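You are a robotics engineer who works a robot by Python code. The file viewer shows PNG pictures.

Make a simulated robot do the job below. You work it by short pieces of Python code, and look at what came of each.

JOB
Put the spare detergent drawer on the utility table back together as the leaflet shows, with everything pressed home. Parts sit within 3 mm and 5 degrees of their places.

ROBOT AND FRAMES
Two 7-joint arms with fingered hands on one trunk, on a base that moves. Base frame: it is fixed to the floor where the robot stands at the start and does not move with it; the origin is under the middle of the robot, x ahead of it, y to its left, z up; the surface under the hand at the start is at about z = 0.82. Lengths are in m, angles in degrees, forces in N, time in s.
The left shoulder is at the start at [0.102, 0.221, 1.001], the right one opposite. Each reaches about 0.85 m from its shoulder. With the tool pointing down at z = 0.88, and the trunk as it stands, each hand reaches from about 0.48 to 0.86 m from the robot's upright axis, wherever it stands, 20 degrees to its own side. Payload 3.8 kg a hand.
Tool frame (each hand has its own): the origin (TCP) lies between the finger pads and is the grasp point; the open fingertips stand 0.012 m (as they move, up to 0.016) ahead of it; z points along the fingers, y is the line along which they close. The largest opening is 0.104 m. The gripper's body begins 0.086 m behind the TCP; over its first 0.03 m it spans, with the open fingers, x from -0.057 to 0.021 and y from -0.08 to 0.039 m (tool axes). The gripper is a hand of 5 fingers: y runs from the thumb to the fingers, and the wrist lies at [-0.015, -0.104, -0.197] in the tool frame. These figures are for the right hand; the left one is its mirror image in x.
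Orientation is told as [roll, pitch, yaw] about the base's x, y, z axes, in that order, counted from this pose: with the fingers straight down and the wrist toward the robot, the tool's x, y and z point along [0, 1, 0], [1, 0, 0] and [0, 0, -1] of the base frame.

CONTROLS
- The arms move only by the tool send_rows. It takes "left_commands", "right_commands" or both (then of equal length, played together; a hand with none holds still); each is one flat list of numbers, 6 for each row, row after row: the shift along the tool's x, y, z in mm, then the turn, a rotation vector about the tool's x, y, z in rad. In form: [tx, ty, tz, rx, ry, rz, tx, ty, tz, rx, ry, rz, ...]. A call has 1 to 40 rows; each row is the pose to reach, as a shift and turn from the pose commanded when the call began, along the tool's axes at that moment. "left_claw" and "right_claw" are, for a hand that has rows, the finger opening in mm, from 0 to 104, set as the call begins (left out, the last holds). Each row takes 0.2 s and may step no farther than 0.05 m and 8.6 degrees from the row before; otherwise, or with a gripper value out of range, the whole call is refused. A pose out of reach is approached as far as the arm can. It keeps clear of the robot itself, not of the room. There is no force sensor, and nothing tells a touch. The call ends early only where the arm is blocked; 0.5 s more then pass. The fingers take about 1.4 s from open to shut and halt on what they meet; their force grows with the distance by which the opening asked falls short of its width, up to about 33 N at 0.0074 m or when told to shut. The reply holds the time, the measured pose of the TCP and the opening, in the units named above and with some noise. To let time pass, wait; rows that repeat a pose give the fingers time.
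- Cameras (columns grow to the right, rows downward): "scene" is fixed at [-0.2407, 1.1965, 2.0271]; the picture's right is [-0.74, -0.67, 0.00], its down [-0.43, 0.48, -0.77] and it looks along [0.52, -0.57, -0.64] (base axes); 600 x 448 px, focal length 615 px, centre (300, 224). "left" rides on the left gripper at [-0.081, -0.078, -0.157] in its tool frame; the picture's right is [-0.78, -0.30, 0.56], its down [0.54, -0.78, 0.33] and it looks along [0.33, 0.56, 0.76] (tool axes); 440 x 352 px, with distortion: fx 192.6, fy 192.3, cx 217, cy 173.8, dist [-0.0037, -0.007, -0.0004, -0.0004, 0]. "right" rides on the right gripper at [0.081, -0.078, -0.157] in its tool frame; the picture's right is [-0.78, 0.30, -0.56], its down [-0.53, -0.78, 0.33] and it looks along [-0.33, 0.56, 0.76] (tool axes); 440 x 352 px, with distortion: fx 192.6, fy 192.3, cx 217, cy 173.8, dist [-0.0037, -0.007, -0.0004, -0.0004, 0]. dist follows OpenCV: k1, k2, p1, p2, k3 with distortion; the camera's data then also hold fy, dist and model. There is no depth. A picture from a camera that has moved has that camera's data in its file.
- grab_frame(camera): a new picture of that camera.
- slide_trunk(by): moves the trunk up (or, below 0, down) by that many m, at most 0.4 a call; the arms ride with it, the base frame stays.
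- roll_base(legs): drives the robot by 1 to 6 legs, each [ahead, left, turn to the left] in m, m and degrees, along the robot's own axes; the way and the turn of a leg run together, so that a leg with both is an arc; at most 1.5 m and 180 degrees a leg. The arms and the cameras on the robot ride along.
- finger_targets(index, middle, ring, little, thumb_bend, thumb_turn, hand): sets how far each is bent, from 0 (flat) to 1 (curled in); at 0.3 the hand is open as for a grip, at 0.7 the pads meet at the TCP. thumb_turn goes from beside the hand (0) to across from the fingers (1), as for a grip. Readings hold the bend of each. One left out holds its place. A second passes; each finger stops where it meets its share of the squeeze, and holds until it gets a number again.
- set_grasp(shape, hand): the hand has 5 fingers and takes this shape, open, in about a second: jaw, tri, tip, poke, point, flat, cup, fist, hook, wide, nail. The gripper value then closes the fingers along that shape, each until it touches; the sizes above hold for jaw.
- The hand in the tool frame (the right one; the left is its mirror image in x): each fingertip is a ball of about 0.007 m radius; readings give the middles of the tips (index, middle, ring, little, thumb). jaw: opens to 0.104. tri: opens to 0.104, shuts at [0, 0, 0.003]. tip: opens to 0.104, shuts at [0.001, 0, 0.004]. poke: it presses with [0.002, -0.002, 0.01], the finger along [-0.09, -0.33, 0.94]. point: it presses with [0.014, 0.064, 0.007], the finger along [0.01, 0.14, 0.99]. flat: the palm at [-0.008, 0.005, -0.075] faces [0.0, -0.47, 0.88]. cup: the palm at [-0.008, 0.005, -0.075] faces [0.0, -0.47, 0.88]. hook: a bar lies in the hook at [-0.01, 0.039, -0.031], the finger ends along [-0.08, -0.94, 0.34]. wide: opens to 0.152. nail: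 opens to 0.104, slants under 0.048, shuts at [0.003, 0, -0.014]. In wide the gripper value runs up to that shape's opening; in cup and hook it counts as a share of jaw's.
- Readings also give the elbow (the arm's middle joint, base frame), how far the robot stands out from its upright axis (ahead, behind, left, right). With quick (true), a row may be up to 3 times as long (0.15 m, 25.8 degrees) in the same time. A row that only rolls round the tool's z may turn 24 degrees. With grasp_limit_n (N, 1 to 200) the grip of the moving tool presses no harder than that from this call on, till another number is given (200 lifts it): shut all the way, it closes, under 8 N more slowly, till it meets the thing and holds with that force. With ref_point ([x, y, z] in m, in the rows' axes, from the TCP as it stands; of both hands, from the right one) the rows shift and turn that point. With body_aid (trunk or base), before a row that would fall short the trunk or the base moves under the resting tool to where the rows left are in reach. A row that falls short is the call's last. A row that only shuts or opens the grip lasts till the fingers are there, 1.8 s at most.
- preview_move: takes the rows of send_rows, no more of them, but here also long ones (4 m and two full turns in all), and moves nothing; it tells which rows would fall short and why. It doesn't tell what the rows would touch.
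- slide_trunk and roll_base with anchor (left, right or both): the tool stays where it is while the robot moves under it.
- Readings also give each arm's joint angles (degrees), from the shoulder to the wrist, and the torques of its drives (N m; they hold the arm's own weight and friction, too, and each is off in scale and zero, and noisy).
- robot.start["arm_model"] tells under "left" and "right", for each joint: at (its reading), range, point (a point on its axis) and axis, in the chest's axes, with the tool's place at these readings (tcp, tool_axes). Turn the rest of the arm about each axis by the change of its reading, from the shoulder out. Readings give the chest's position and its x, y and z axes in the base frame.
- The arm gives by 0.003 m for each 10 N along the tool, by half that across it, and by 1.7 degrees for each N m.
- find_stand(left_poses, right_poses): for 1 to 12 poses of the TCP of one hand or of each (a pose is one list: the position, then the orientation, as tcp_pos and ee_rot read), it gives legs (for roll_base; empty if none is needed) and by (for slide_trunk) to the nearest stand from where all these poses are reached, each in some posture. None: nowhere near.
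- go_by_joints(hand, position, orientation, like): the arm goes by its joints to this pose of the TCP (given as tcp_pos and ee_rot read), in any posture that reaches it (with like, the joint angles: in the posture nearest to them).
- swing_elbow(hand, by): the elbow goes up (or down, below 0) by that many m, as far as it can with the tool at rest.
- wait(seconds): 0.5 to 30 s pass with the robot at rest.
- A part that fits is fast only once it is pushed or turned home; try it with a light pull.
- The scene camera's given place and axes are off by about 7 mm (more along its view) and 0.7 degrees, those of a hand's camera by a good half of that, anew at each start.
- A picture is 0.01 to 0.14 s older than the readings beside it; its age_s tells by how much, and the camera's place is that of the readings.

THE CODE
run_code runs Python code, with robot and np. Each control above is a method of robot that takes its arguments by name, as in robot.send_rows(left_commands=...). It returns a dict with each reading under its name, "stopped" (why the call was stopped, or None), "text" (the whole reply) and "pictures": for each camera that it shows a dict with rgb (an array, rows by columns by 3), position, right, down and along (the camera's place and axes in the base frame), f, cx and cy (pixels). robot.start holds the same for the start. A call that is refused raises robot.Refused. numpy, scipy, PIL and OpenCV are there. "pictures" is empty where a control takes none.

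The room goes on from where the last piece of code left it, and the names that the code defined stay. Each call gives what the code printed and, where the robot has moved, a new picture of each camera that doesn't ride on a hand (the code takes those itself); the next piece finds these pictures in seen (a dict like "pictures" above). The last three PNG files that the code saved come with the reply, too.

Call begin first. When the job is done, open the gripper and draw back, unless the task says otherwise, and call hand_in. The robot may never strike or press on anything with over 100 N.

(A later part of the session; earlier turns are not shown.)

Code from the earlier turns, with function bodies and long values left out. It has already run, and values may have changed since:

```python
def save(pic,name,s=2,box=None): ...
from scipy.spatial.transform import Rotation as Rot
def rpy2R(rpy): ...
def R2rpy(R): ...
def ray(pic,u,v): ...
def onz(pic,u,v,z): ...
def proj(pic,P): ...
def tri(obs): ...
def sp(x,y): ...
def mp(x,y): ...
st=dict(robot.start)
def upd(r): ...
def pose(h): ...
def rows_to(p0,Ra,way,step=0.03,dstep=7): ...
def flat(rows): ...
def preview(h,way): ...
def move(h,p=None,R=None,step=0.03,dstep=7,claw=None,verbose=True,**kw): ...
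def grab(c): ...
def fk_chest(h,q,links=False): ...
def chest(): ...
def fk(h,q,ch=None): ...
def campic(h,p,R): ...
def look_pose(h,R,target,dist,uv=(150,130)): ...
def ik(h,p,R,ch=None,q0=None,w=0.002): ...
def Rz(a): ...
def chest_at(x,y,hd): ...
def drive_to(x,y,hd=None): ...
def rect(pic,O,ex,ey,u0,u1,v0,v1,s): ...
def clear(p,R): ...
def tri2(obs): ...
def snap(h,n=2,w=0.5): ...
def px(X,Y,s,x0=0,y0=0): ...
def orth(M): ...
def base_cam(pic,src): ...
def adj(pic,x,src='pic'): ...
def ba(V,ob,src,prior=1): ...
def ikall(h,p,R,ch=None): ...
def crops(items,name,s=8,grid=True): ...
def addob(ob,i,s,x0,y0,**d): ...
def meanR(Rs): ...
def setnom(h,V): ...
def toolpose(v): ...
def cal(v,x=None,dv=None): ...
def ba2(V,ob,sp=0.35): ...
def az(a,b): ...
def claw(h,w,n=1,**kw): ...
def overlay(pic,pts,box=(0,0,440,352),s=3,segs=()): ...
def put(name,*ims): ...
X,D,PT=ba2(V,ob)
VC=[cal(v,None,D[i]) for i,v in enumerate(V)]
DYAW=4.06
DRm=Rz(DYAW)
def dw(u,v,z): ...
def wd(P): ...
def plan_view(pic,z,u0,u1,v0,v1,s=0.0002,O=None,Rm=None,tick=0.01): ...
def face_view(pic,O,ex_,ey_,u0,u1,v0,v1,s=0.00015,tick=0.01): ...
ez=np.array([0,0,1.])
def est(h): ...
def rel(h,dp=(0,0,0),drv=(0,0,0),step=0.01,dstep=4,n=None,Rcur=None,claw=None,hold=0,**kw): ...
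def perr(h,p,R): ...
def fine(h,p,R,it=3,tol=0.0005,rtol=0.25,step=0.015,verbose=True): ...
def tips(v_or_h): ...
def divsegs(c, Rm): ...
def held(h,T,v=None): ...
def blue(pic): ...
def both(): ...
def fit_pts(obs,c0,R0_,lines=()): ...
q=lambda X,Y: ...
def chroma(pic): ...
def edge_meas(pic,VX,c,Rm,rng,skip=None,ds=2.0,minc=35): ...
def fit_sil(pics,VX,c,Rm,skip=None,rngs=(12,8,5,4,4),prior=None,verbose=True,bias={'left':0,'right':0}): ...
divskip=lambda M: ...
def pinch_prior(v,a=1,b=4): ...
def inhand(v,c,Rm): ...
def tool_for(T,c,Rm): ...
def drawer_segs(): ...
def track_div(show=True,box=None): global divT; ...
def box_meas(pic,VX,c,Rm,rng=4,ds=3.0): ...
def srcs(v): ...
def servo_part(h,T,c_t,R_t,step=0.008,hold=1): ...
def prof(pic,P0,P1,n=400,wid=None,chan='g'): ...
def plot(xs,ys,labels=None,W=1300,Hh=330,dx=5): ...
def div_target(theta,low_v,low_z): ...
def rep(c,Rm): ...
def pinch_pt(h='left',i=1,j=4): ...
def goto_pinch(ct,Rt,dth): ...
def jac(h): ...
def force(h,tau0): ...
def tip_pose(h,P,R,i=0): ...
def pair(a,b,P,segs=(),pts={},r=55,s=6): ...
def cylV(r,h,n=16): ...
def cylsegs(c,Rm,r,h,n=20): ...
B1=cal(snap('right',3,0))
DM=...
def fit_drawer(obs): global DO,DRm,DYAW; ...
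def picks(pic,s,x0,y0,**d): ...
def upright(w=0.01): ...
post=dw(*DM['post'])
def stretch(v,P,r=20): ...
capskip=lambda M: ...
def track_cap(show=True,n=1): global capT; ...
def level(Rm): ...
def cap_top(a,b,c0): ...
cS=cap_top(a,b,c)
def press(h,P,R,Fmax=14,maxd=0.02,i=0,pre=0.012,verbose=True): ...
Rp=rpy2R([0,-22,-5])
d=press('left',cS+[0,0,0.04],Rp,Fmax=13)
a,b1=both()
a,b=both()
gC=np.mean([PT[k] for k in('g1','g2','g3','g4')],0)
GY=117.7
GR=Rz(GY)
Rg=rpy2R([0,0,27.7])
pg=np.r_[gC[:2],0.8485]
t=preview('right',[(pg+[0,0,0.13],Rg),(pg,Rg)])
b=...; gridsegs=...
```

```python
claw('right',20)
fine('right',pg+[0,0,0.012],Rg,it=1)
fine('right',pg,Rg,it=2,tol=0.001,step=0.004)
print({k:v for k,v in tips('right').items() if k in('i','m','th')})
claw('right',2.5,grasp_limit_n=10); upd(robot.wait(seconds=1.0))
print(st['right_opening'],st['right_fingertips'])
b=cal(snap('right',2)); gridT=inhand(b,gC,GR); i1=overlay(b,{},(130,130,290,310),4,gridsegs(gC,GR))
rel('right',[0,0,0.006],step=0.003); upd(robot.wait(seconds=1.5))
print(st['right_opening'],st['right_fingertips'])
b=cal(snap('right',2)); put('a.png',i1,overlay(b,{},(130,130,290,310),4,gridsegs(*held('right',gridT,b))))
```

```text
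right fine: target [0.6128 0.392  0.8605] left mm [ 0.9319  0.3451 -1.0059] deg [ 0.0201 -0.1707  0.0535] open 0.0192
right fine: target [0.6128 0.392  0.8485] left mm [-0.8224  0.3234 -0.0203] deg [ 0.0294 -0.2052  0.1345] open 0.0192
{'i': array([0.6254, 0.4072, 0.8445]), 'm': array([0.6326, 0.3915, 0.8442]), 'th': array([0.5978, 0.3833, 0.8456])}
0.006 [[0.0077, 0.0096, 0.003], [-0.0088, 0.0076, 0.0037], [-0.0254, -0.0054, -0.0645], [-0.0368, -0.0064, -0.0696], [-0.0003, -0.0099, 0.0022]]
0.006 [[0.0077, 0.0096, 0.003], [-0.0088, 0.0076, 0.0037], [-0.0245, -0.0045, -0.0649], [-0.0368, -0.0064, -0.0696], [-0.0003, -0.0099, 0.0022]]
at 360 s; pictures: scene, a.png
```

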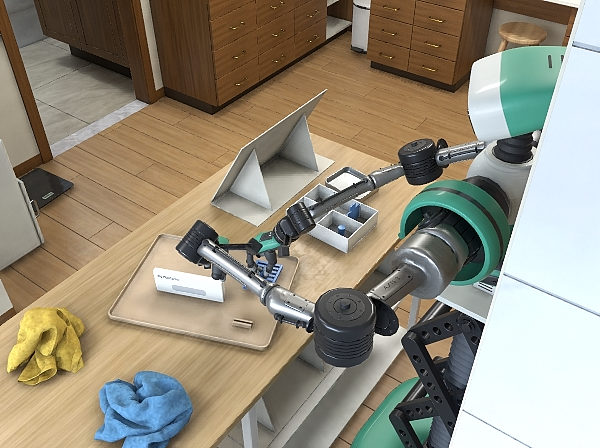

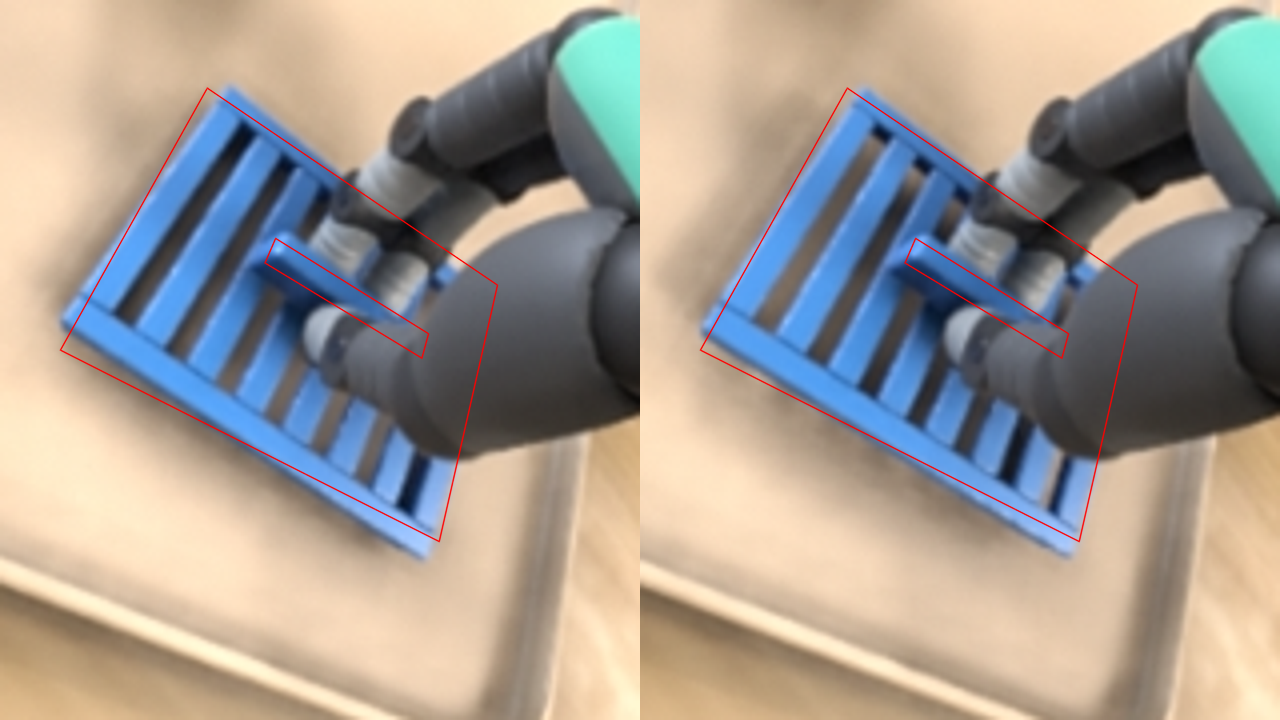

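```python
GRV=np.array([(sx*.05375,sy*.0385,z) for sx in(-1,1) for sy in(-1,1) for z in(0,-.003)])
c,Rm=held('right',gridT,b)
def grid_prior(v):
    p,R=v['tp']; t=np.array(st['right_fingertips']); m=p+R@((t[0]+t[1])/2+t[4])/2
    return lambda c,Rm: np.array([(Rm.T@(m-c))[1]/0.001,((Rm.T@(m-c))[2]-0.009)/0.002])
c,Rm=fit_sil([b],GRV,c,Rz(-5)@Rm,prior=grid_prior(b)); gridT=inhand(b,c,Rm)
put('a.png',overlay(b,{},(130,130,290,310),4,gridsegs(c,Rm)))
rel('right',[0,0,0.08],step=0.012)
seatG=dw(0.0555,0.1192,0.878); RsG=Rz(DYAW+180)
pT,RT=tool_for(gridT,seatG+[0,0,0.045],RsG); print(pT,R2rpy(RT))
t=preview('right',[(pT+[0,0,0.01],RT)]);print(t)
if 'every row' in t:
    move('right',pT+[0,0,0.01],RT,step=0.02,dstep=5); print(st['right_fingertips'])
for rpy in([0,-20,-75],[0,-25,-85],[10,-25,-80]):
    Rl=rpy2R(rpy); pl=look_pose('left',Rl,seatG+[0,0,0.01],0.27,(315,130)); print(rpy,pl,campic('left',pl,Rl)['position'],ik('left',pl,Rl))
```

```text
fit [0.6136 0.3917 0.8422] [  1.6  -0.4 113.2] n [122] med 0.03 inl 1.0
[0.5691 0.12   0.9351] [-0.4246 -1.415  97.8227]
every row is in reach
right fingertips at the last pose, as now bent (base frame): [[0.561, 0.128, 0.941], [0.577, 0.129, 0.94], [0.595, 0.117, 1.01], [0.607, 0.118, 1.014], [0.572, 0.11, 0.941]]
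right at [0.5706 0.1209 0.9441] [-0.8 -1.6 98.2] err mm [ 1.5303  0.9056 -0.9655] deg 0.56 open 0.0056
[[0.0078, 0.0097, 0.0038], [-0.0073, 0.0076, 0.0038], [-0.0246, -0.0048, -0.0667], [-0.0368, -0.0064, -0.0696], [-0.0003, -0.0099, 0.0022]]
[0, -20, -75] [0.6689 0.2285 0.935 ] [0.5578 0.3302 1.0559] (array([ 48.,  20., -43.,  61.,  93., -62., -68.]), 0.0, 43.0)
[0, -25, -85] [0.6861 0.2133 0.9279] [0.5935 0.3428 1.0372] (array([ 59.,   7., -39.,  29.,  99., -73., -92.]), 0.0, 27.0)
[10, -25, -80] [0.6618 0.2292 0.9465] [0.5338 0.3387 1.041 ] (array([ 42.,  24., -40.,  71.,  95., -56., -75.]), 0.0, 47.0)
at 365 s; pictures: scene, a.png
```

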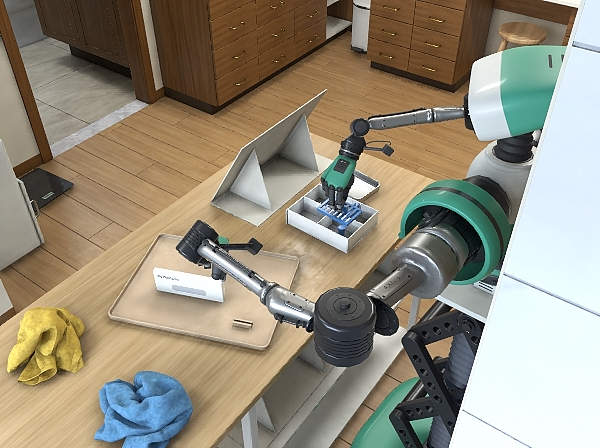

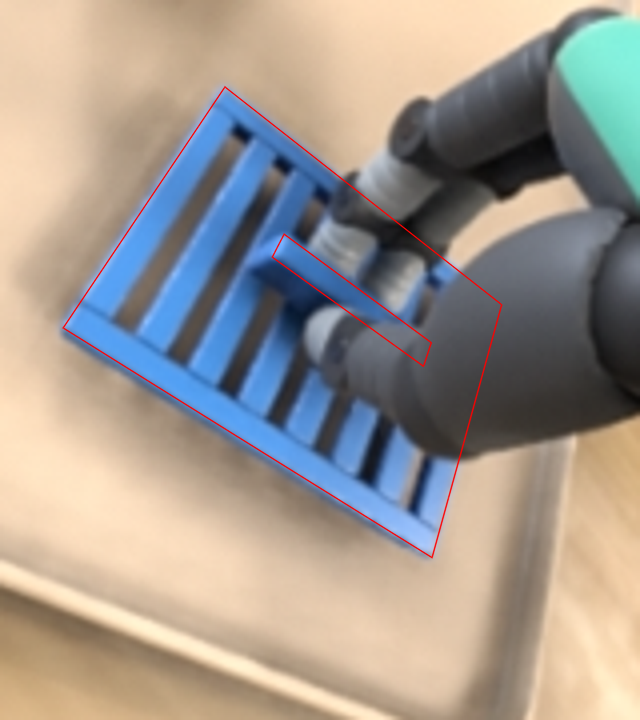

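```python
Rl=rpy2R([10,-38,-80]); pl=look_pose('left',Rl,seatG+[0,0,0.025],0.25,(315,130)); print(pl,campic('left',pl,Rl)['position'],ik('left',pl,Rl))
way=[(np.array([0.6,0.42,1.05]),rpy2R([5,-20,-70])),(pl,Rl)]
t=preview('left',way);print(t)
if 'every row' in t:
    for w in way: move('left',*w)
    print(st['left_elbow'])
    a=cal(snap('left',3)); b=cal(snap('right',3,0)); c,Rm=held('right',gridT,b)
    c,Rm=fit_sil([b],GRV,c,Rm,prior=grid_prior(b)); gridT=inhand(b,c,Rm)
    put('a.png',overlay(a,{},(240,50,400,210),7)); put('b.png',overlay(b,{},(90,130,290,330),6,gridsegs(c,Rm)+drawer_segs()))
```

```text
[0.6629 0.2215 0.9319] [0.5318 0.3486 0.9947] (array([ 35.,  15., -25.,  63.,  99., -61., -91.]), 0.0, 38.0)
every row is in reach
left fingertips at the last pose, as now bent (base frame): [[0.658, 0.219, 0.931], [0.655, 0.254, 0.969], [0.668, 0.266, 0.975], [0.677, 0.274, 0.981], [0.643, 0.246, 0.963]]
left at [0.5985 0.4221 1.0492] [  4.9 -20.3 -70. ] err mm [-1.5  2.1 -0.8] deg 0.32 open 0.0
left at [0.6616 0.2198 0.934 ] [ 10.  -37.7 -80.2] err mm [-1.3402 -1.6815  2.0688] deg 0.36 open 0.0
[0.2951, 0.5115, 1.0819]
fit [0.5713 0.118  0.9316] [  -0.     0.7 -175.5] n [121] med 0.04 inl 0.98
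at 370 s; pictures: scene, a.png, b.png
```

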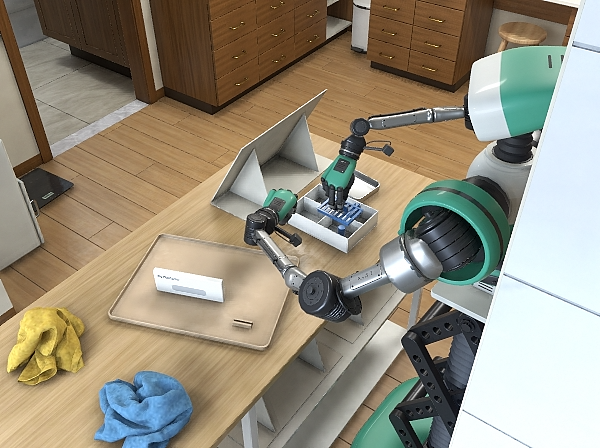

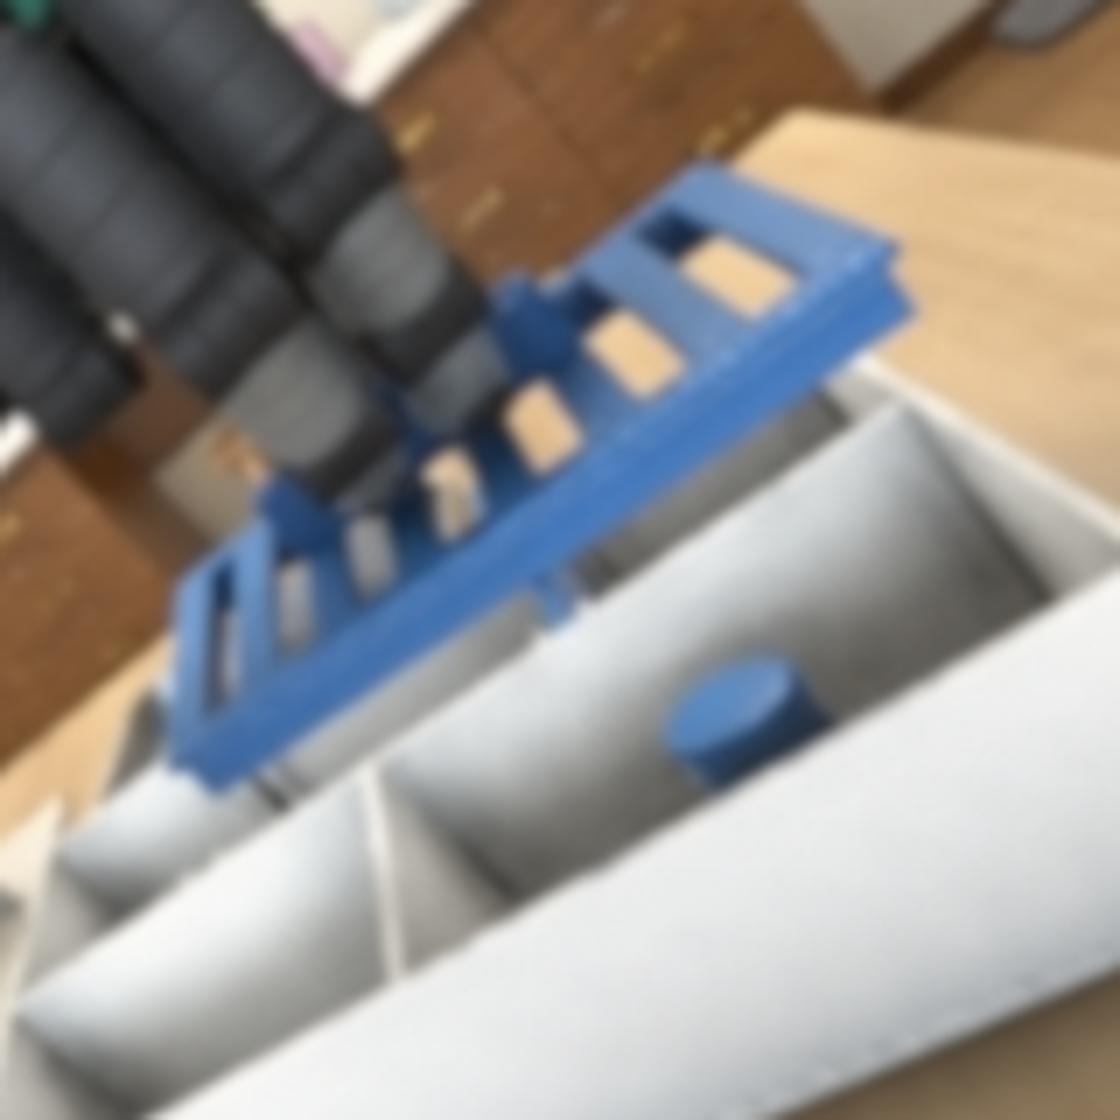

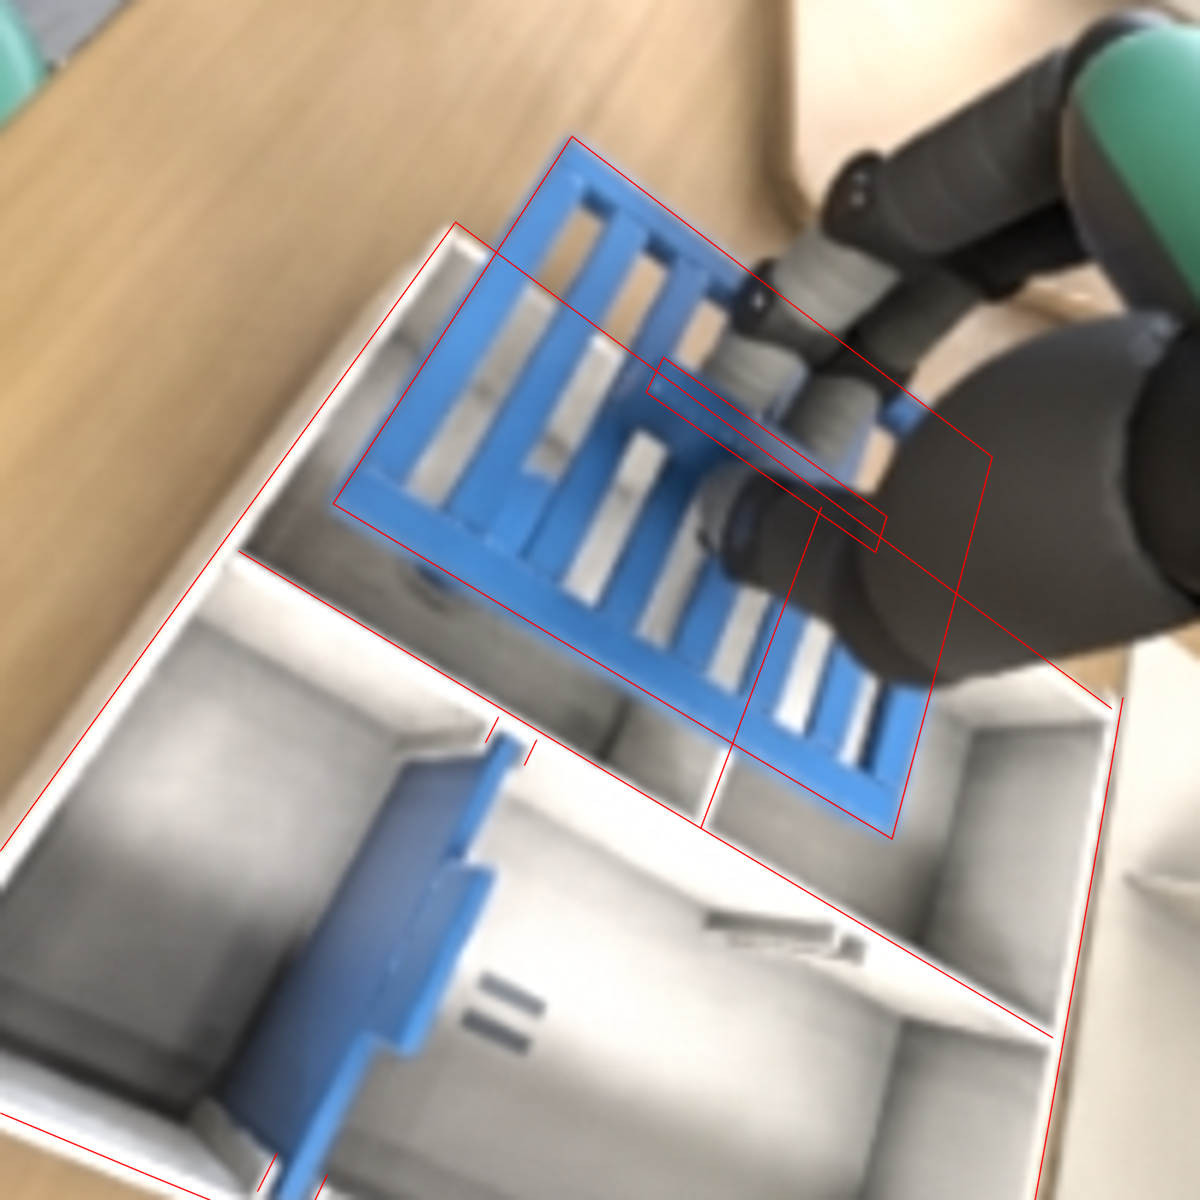

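```python
put('a.png',face_view(a,c-Rm[:,1]*0.0375,-Rm[:,0],Rm[:,2],-0.065,0.065,-0.02,0.012,0.0001))
put('b.png',overlay(b,{k:dw(*DM[k]) for k in DM},(60,140,300,352),5))
put('c.png',overlay(a,{k:dw(*DM[k]) for k in DM},(220,80,440,280),5))
```

```text
at 370 s; pictures: a.png, b.png, c.png
```

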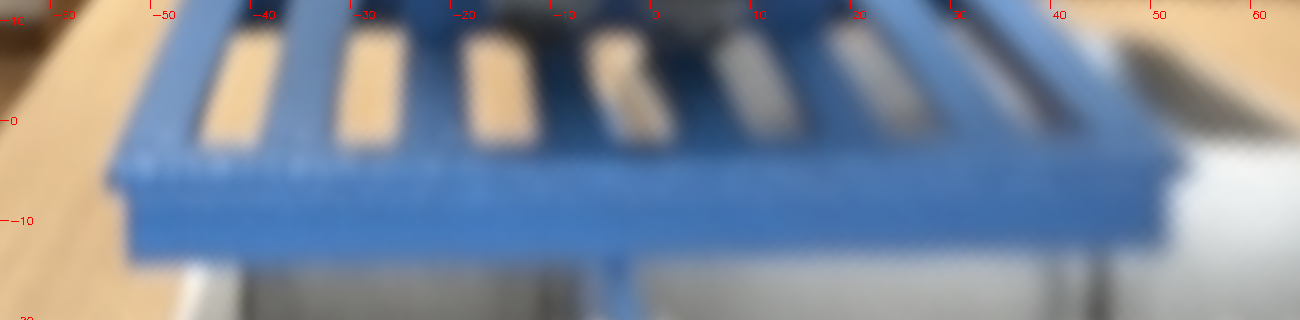

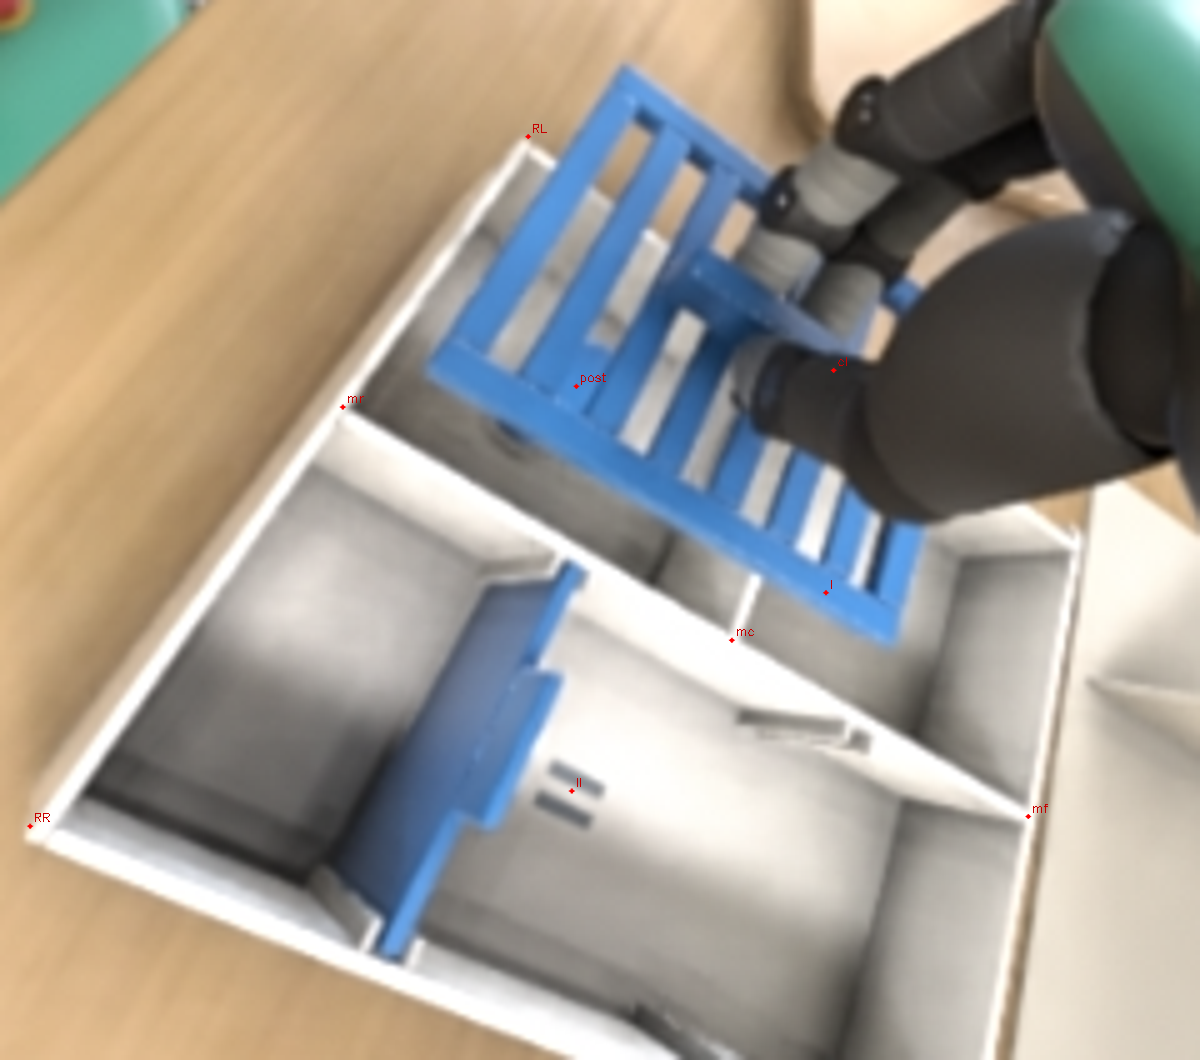

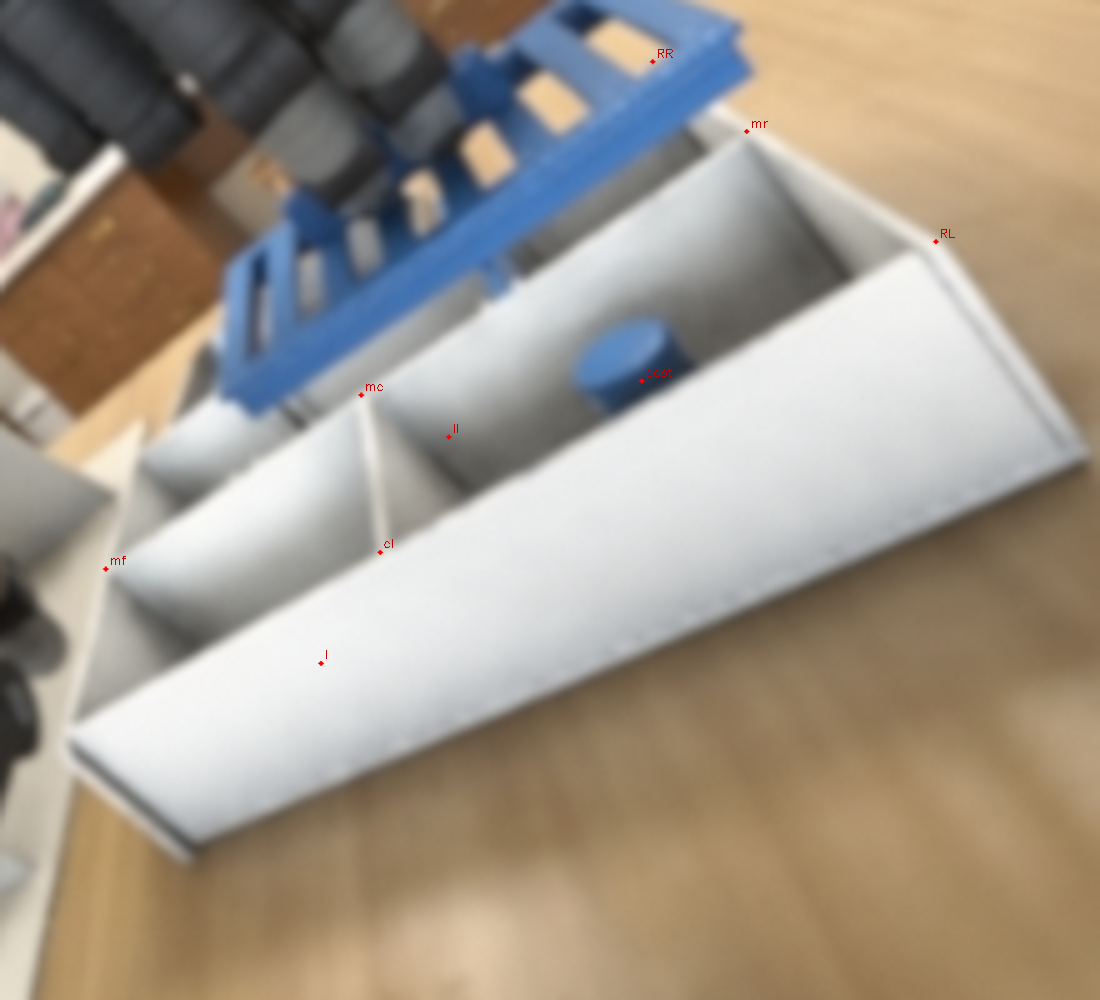

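```python
fit_drawer(picks(b,5,60,140,RL=(525,141),mr=(341,412),mc=(731,641),II=(570,794),mf=(1027,818),RR=(25,835))+picks(a,5,220,80,mr=(751,131),mc=(363,395),cl=(383,551),mf=(109,570),RL=(942,243)))
GRV=np.array([(sx*hx,sy*hy,z) for sx in(-1,1) for sy in(-1,1) for hx,hy,z in((.05375,.0385,0),(.05375,.0385,-.0025),(.0517,.0365,-.010))])
OPEN=np.array([0.0555,0.1192,0.8745])
def track_grid(show=True,n=1,w=0.5):
    global gridT
    if w: upd(robot.wait(seconds=w))
    a=cal(snap('left',n,0)); b=cal(snap('right',n,0)); c,Rm=held('right',gridT,b)
    c,Rm=fit_sil([a,b],GRV,c,Rm,rngs=(8,5,4,3),verbose=show); gridT=inhand(b,c,Rm)
    cs=np.array([(wd(c+Rm@[-su*.0517,-sv*.0365,-.010])-OPEN-[su*.0517,sv*.0365,0])*1000 for su,sv in((-1,-1),(-1,1),(1,1),(1,-1))])
    print('skirt corners (rear-mid, rear-out, front-out, front-mid)',cs.round(1).tolist(),'rpy',Rot.from_matrix(Rz(DYAW+180).T@Rm).as_euler('xyz',degrees=True).round(1),st['right_fingertips'][0],st['right_fingertips'][1],st['right_fingertips'][4])
    if show:
        S=gridsegs(c,Rm)[:4]; P=[c+Rm@[sx*.0517,sy*.0365,-.01] for sx,sy in((1,1),(-1,1),(-1,-1),(1,-1),(1,1))]; S+=list(zip(P[:-1],P[1:]))
        put('a.png',overlay(a,{},(lambda u:(u[0]-85,u[1]-70,u[0]+85,u[1]+70))(proj(a,dw(*OPEN))[0].astype(int)),6,S))
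        put('b.png',overlay(b,{},(120,130,280,300),6,gridsegs(c,Rm)[:4]))
    return a,b,c,Rm,cs
a,b,c,Rm,cs=track_grid(n=2)
# opening from the earlier top views
us=np.linspace(-8,118,500); vs=np.linspace(70,170,400)
O1=np.array([0.5323,-0.0006,0]);R1_=Rz(4.06); d1=lambda u,v,z:O1+R1_@np.array([u,v,z])
p1=plot(us,[prof(VC[i],d1(-.008,.135,.875),d1(.118,.135,.875)) for i in(1,10,4)]); p2=plot(vs,[prof(VC[i],d1(.08,.07,.875),d1(.08,.17,.875)) for i in(1,10,2)])
put('c.png',np.vstack([p1,p2]))
```

```text
drawer [ 0.521  -0.0042  3.6841] res [-0.1 -0.7 -0.5 -0.5 -0.2  0.1  0.  -0.3  0.  -0.4  0.1 -0.6 -1.  -0.3 -0.3 -0.3 -0.3 -0.3 -0.6 -0.4 -1.1 -1.1]
fit [0.5713 0.1189 0.9295] [   2.4    1.4 -175.7] n [126, 119] med 0.16 inl 0.84
skirt corners (rear-mid, rear-out, front-out, front-mid) [[3.2, -0.5, 45.3], [2.5, -0.6, 42.2], [2.5, 0.4, 44.7], [3.2, 0.5, 47.8]] rpy [2.4 1.4 0.6] [0.0087, 0.0088, 0.0039] [-0.0073, 0.0076, 0.0038] [-0.0003, -0.0099, 0.0022]
Traceback (most recent call last):
  File "code97", line 21, in <module>
    p1=plot(us,[prof(VC[i],d1(-.008,.135,.875),d1(.118,.135,.875)) for i in(1,10,4)]); p2=plot(vs,[prof(VC[i],d1(.08,.07,.875),d1(.08,.17,.875)) for i in(1,10,2)])
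  File "code68", line 10, in plot
    cv2.polylines(im,[np.round(np.stack([fx(xs),fy(y)],1)*16).astype(np.int32)],False,cols[i],1,cv2.LINE_AA,4)
                               ~~~~~~~~^^^^^^^^^^^^^^^^^^
ValueError: all input arrays must have the same shape
at 371 s; pictures: scene, a.png, b.png
```

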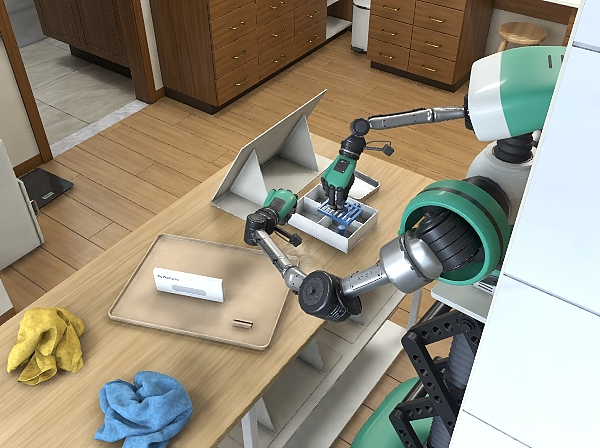

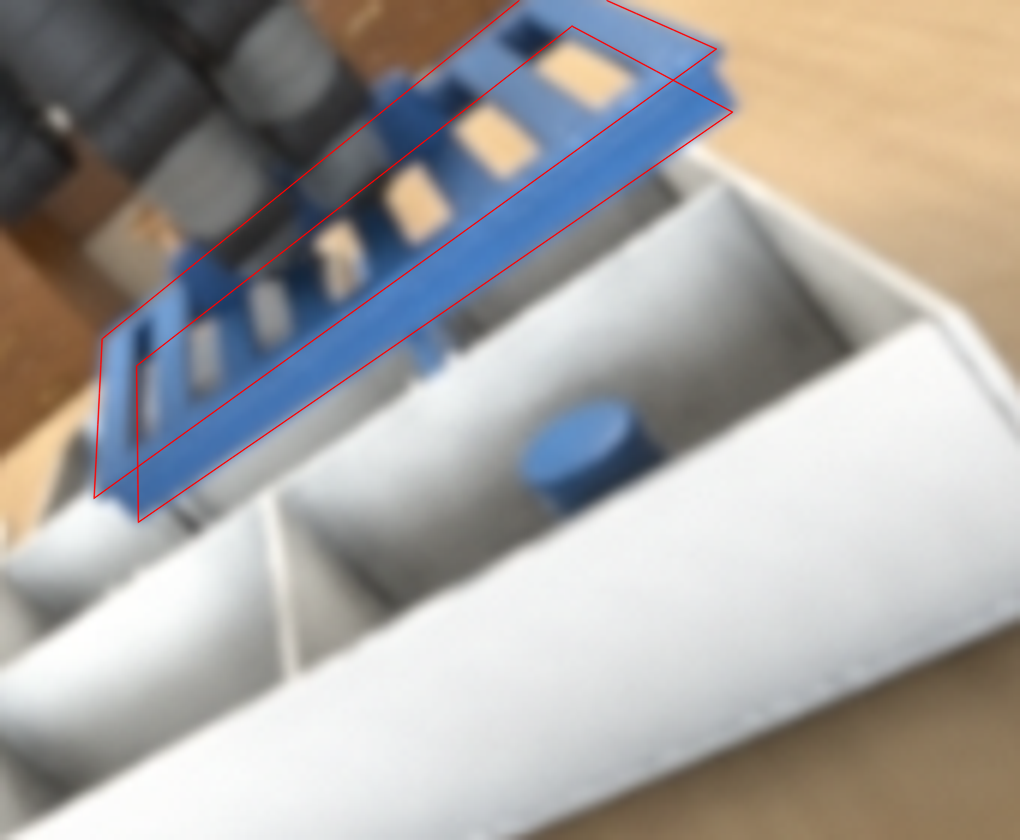

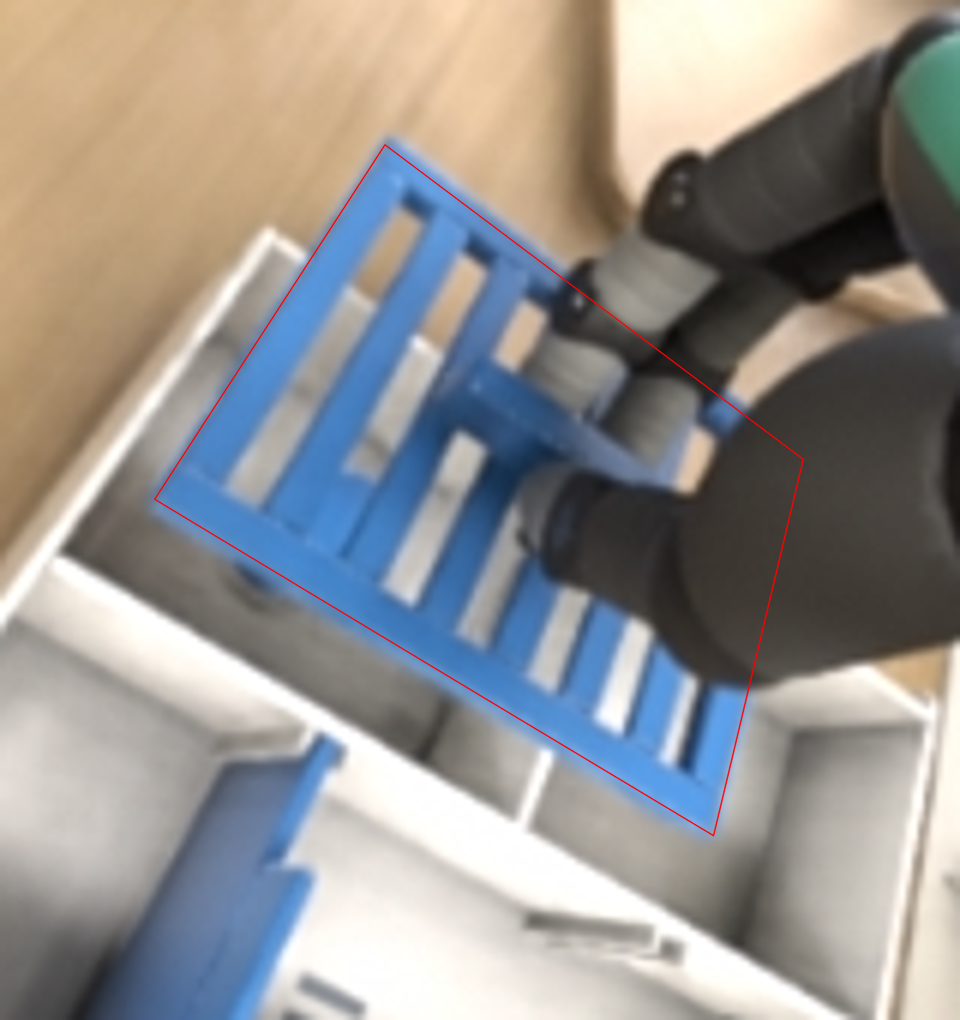

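```python
for hy in(.0385,.039,.0395):
    for dz in(.009,.010):
        VX=np.array([(sx*hx_,sy*hy_,z) for sx in(-1,1) for sy in(-1,1) for hx_,hy_,z in((.054,hy,0),(.054,hy,-.0025),(.0518,hy-.0022,-dz))])
        print(hy,dz,end=' ');fit_sil([a,b],VX,c,Rm,rngs=(4,3,3))
us=np.linspace(-8,118,400)
p1=plot(us,[prof(VC[i],d1(-.008,.135,.875),d1(.118,.135,.875)) for i in(1,10,4)]); p2=plot(vs,[prof(VC[i],d1(.08,.07,.875),d1(.08,.17,.875)) for i in(1,10,2)])
put('c.png',np.vstack([p1,p2]))
```

```text
0.0385 0.009 fit [0.5717 0.1185 0.9287] [   3.3    1.4 -175.8] n [123, 117] med 0.15 inl 0.8
0.0385 0.01 fit [0.5715 0.1188 0.9293] [   2.5    1.3 -175.8] n [126, 119] med 0.18 inl 0.84
0.039 0.009 fit [0.5716 0.119  0.929 ] [   2.9    1.4 -175.8] n [124, 118] med 0.16 inl 0.81
0.039 0.01 fit [0.5715 0.1192 0.9296] [   2.1    1.3 -175.8] n [126, 119] med 0.19 inl 0.88
0.0395 0.009 fit [0.5715 0.1195 0.9292] [   2.5    1.3 -175.8] n [124, 119] med 0.17 inl 0.87
0.0395 0.01 fit [0.5714 0.1196 0.9298] [   1.8    1.3 -175.8] n [126, 120] med 0.14 inl 0.94
at 371 s; pictures: c.png
```

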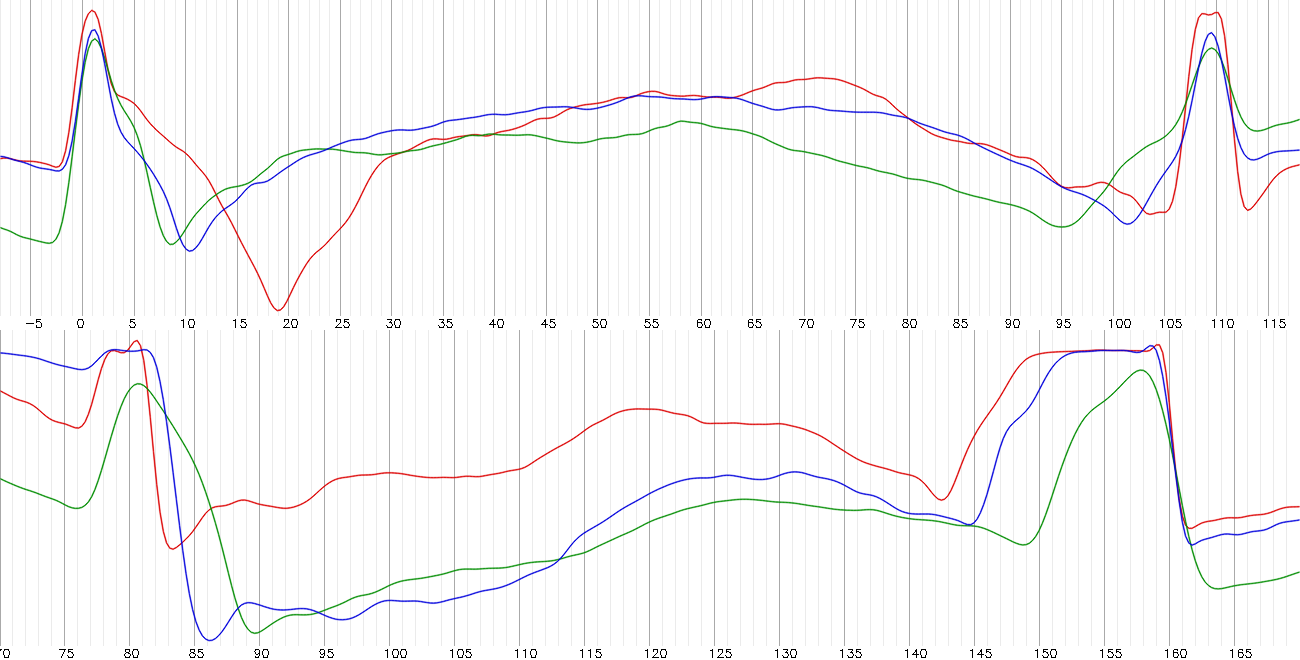

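```python
GRV=np.array([(sx*hx,sy*hy,z) for sx in(-1,1) for sy in(-1,1) for hx,hy,z in((.054,.0394,0),(.054,.0394,-.0025),(.0518,.0371,-.010))])
OPEN=np.array([0.0553,0.1192,0.8745])
def grid_target(roll,pitch,du,dv,dz):
    """rear-out skirt corner offset from its nominal place"""
    Rt=Rz(DYAW+180)@Rot.from_euler('xy',[roll,pitch],degrees=True).as_matrix()
    return dw(*(OPEN+[-.0517+du,.0365+dv,dz]))-Rt@[.0517,-.0365,-.010],Rt
a,b,c,Rm,cs=track_grid(False)
servo_part('right',gridT,*grid_target(3.5,2.5,0.0018,-0.0018,0.012))
a,b,c,Rm,cs=track_grid(False)
servo_part('right',gridT,*grid_target(3.5,2.5,0.0018,-0.0018,0.003),step=0.004)
a,b,c,Rm,cs=track_grid()
```

```text
skirt corners (rear-mid, rear-out, front-out, front-mid) [[3.5, 0.3, 45.2], [3.0, 0.2, 42.9], [2.9, 1.2, 45.3], [3.5, 1.2, 47.5]] rpy [1.8 1.3 0.5] [0.0087, 0.0088, 0.0039] [-0.0073, 0.0076, 0.0038] [-0.0003, -0.0099, 0.0022]
skirt corners (rear-mid, rear-out, front-out, front-mid) [[1.7, -1.9, 15.9], [2.2, -2.0, 11.9], [2.1, -2.5, 16.3], [1.6, -2.4, 20.4]] rpy [ 3.2  2.5 -0.3] [0.0087, 0.0088, 0.0039] [-0.0073, 0.0076, 0.0038] [-0.0003, -0.0099, 0.0022]
fit [0.57   0.1166 0.8919] [   3.5    2.  -177.1] n [126, 121] med 0.21 inl 0.91
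skirt corners (rear-mid, rear-out, front-out, front-mid) [[1.1, -1.7, 7.8], [2.2, -1.9, 3.4], [2.2, -3.2, 6.9], [1.0, -3.1, 11.4]] rpy [ 3.5  2.  -0.8] [0.009, 0.0087, 0.003] [-0.0073, 0.0076, 0.0038] [0.0005, -0.0101, 0.003]
at 375 s; pictures: scene, a.png, b.png
```

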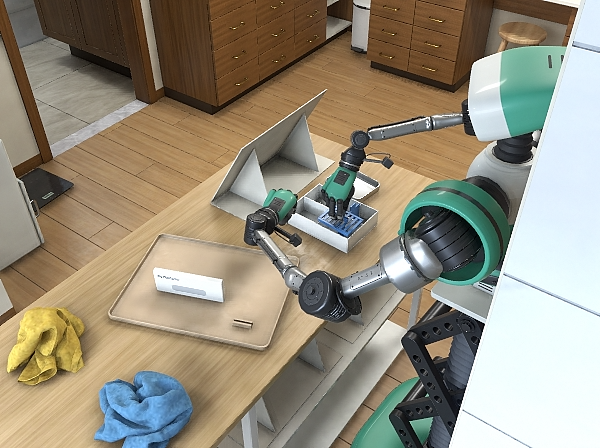

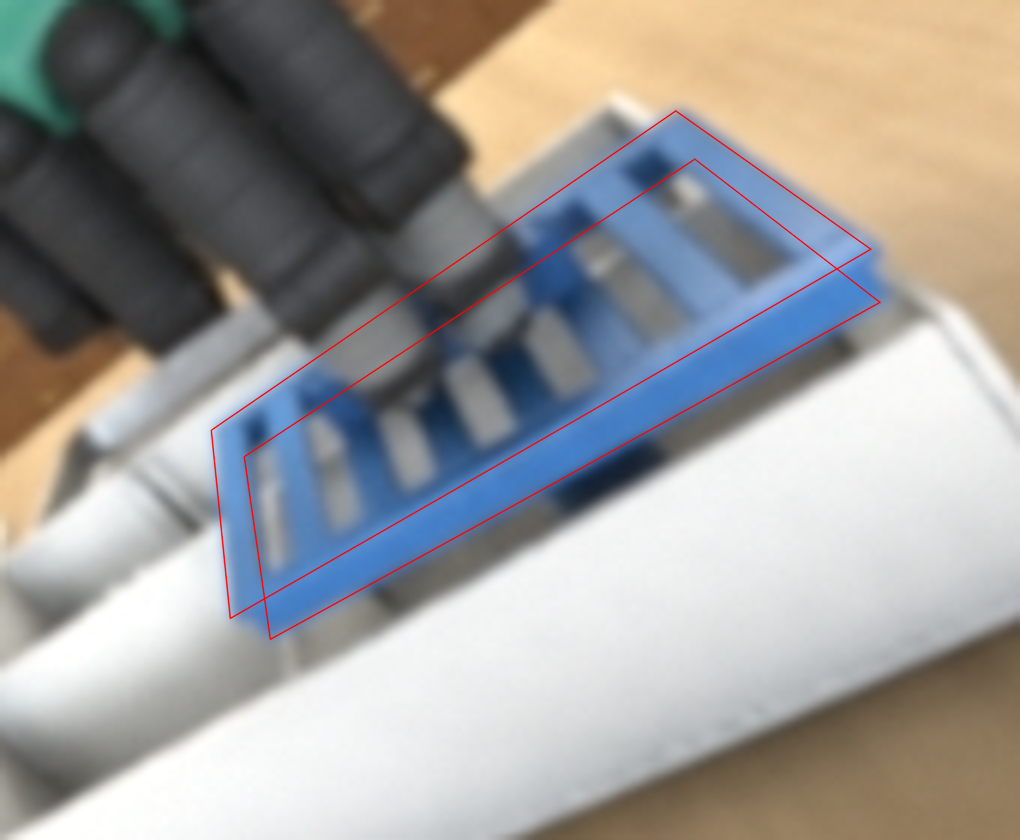

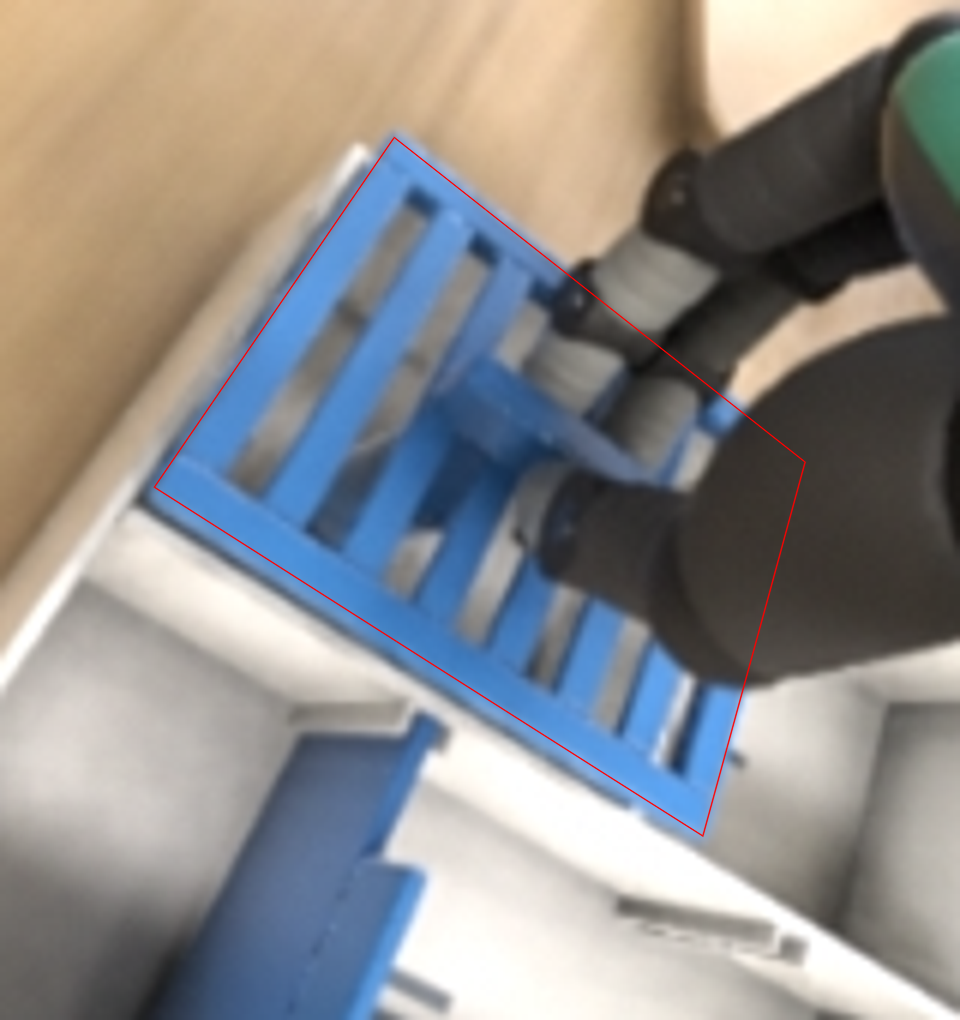

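```python
rel('right',[0,0,-0.0058],[0,0,np.radians(0.6)],step=0.002,hold=1)
a,b,c,Rm,cs=track_grid(False)
if cs[1,2]<-1.2:
    rel('right',DRm@[(-0.8-cs[1,0])/1000,(0.9-cs[1,1])/1000,0],step=0.001,hold=1)
a,b,c,Rm,cs=track_grid()
```

```text
skirt corners (rear-mid, rear-out, front-out, front-mid) [[1.9, -2.1, 2.9], [2.4, -2.2, -1.3], [2.3, -2.7, 2.0], [1.9, -2.6, 6.2]] rpy [ 3.3  1.8 -0.3] [0.009, 0.0087, 0.003] [-0.0073, 0.0076, 0.0038] [0.0005, -0.0101, 0.003]
fit [0.5655 0.1202 0.8861] [   2.     1.2 -176.6] n [130, 120] med 0.1 inl 0.98
skirt corners (rear-mid, rear-out, front-out, front-mid) [[-2.9, 2.0, 1.9], [-2.5, 2.0, -0.7], [-2.5, 1.4, 1.5], [-2.9, 1.5, 4.0]] rpy [ 2.   1.2 -0.3] [0.009, 0.0087, 0.003] [-0.0095, 0.0077, 0.0046] [-0.0002, -0.01, 0.0032]
at 378 s; pictures: scene, a.png, b.png
```

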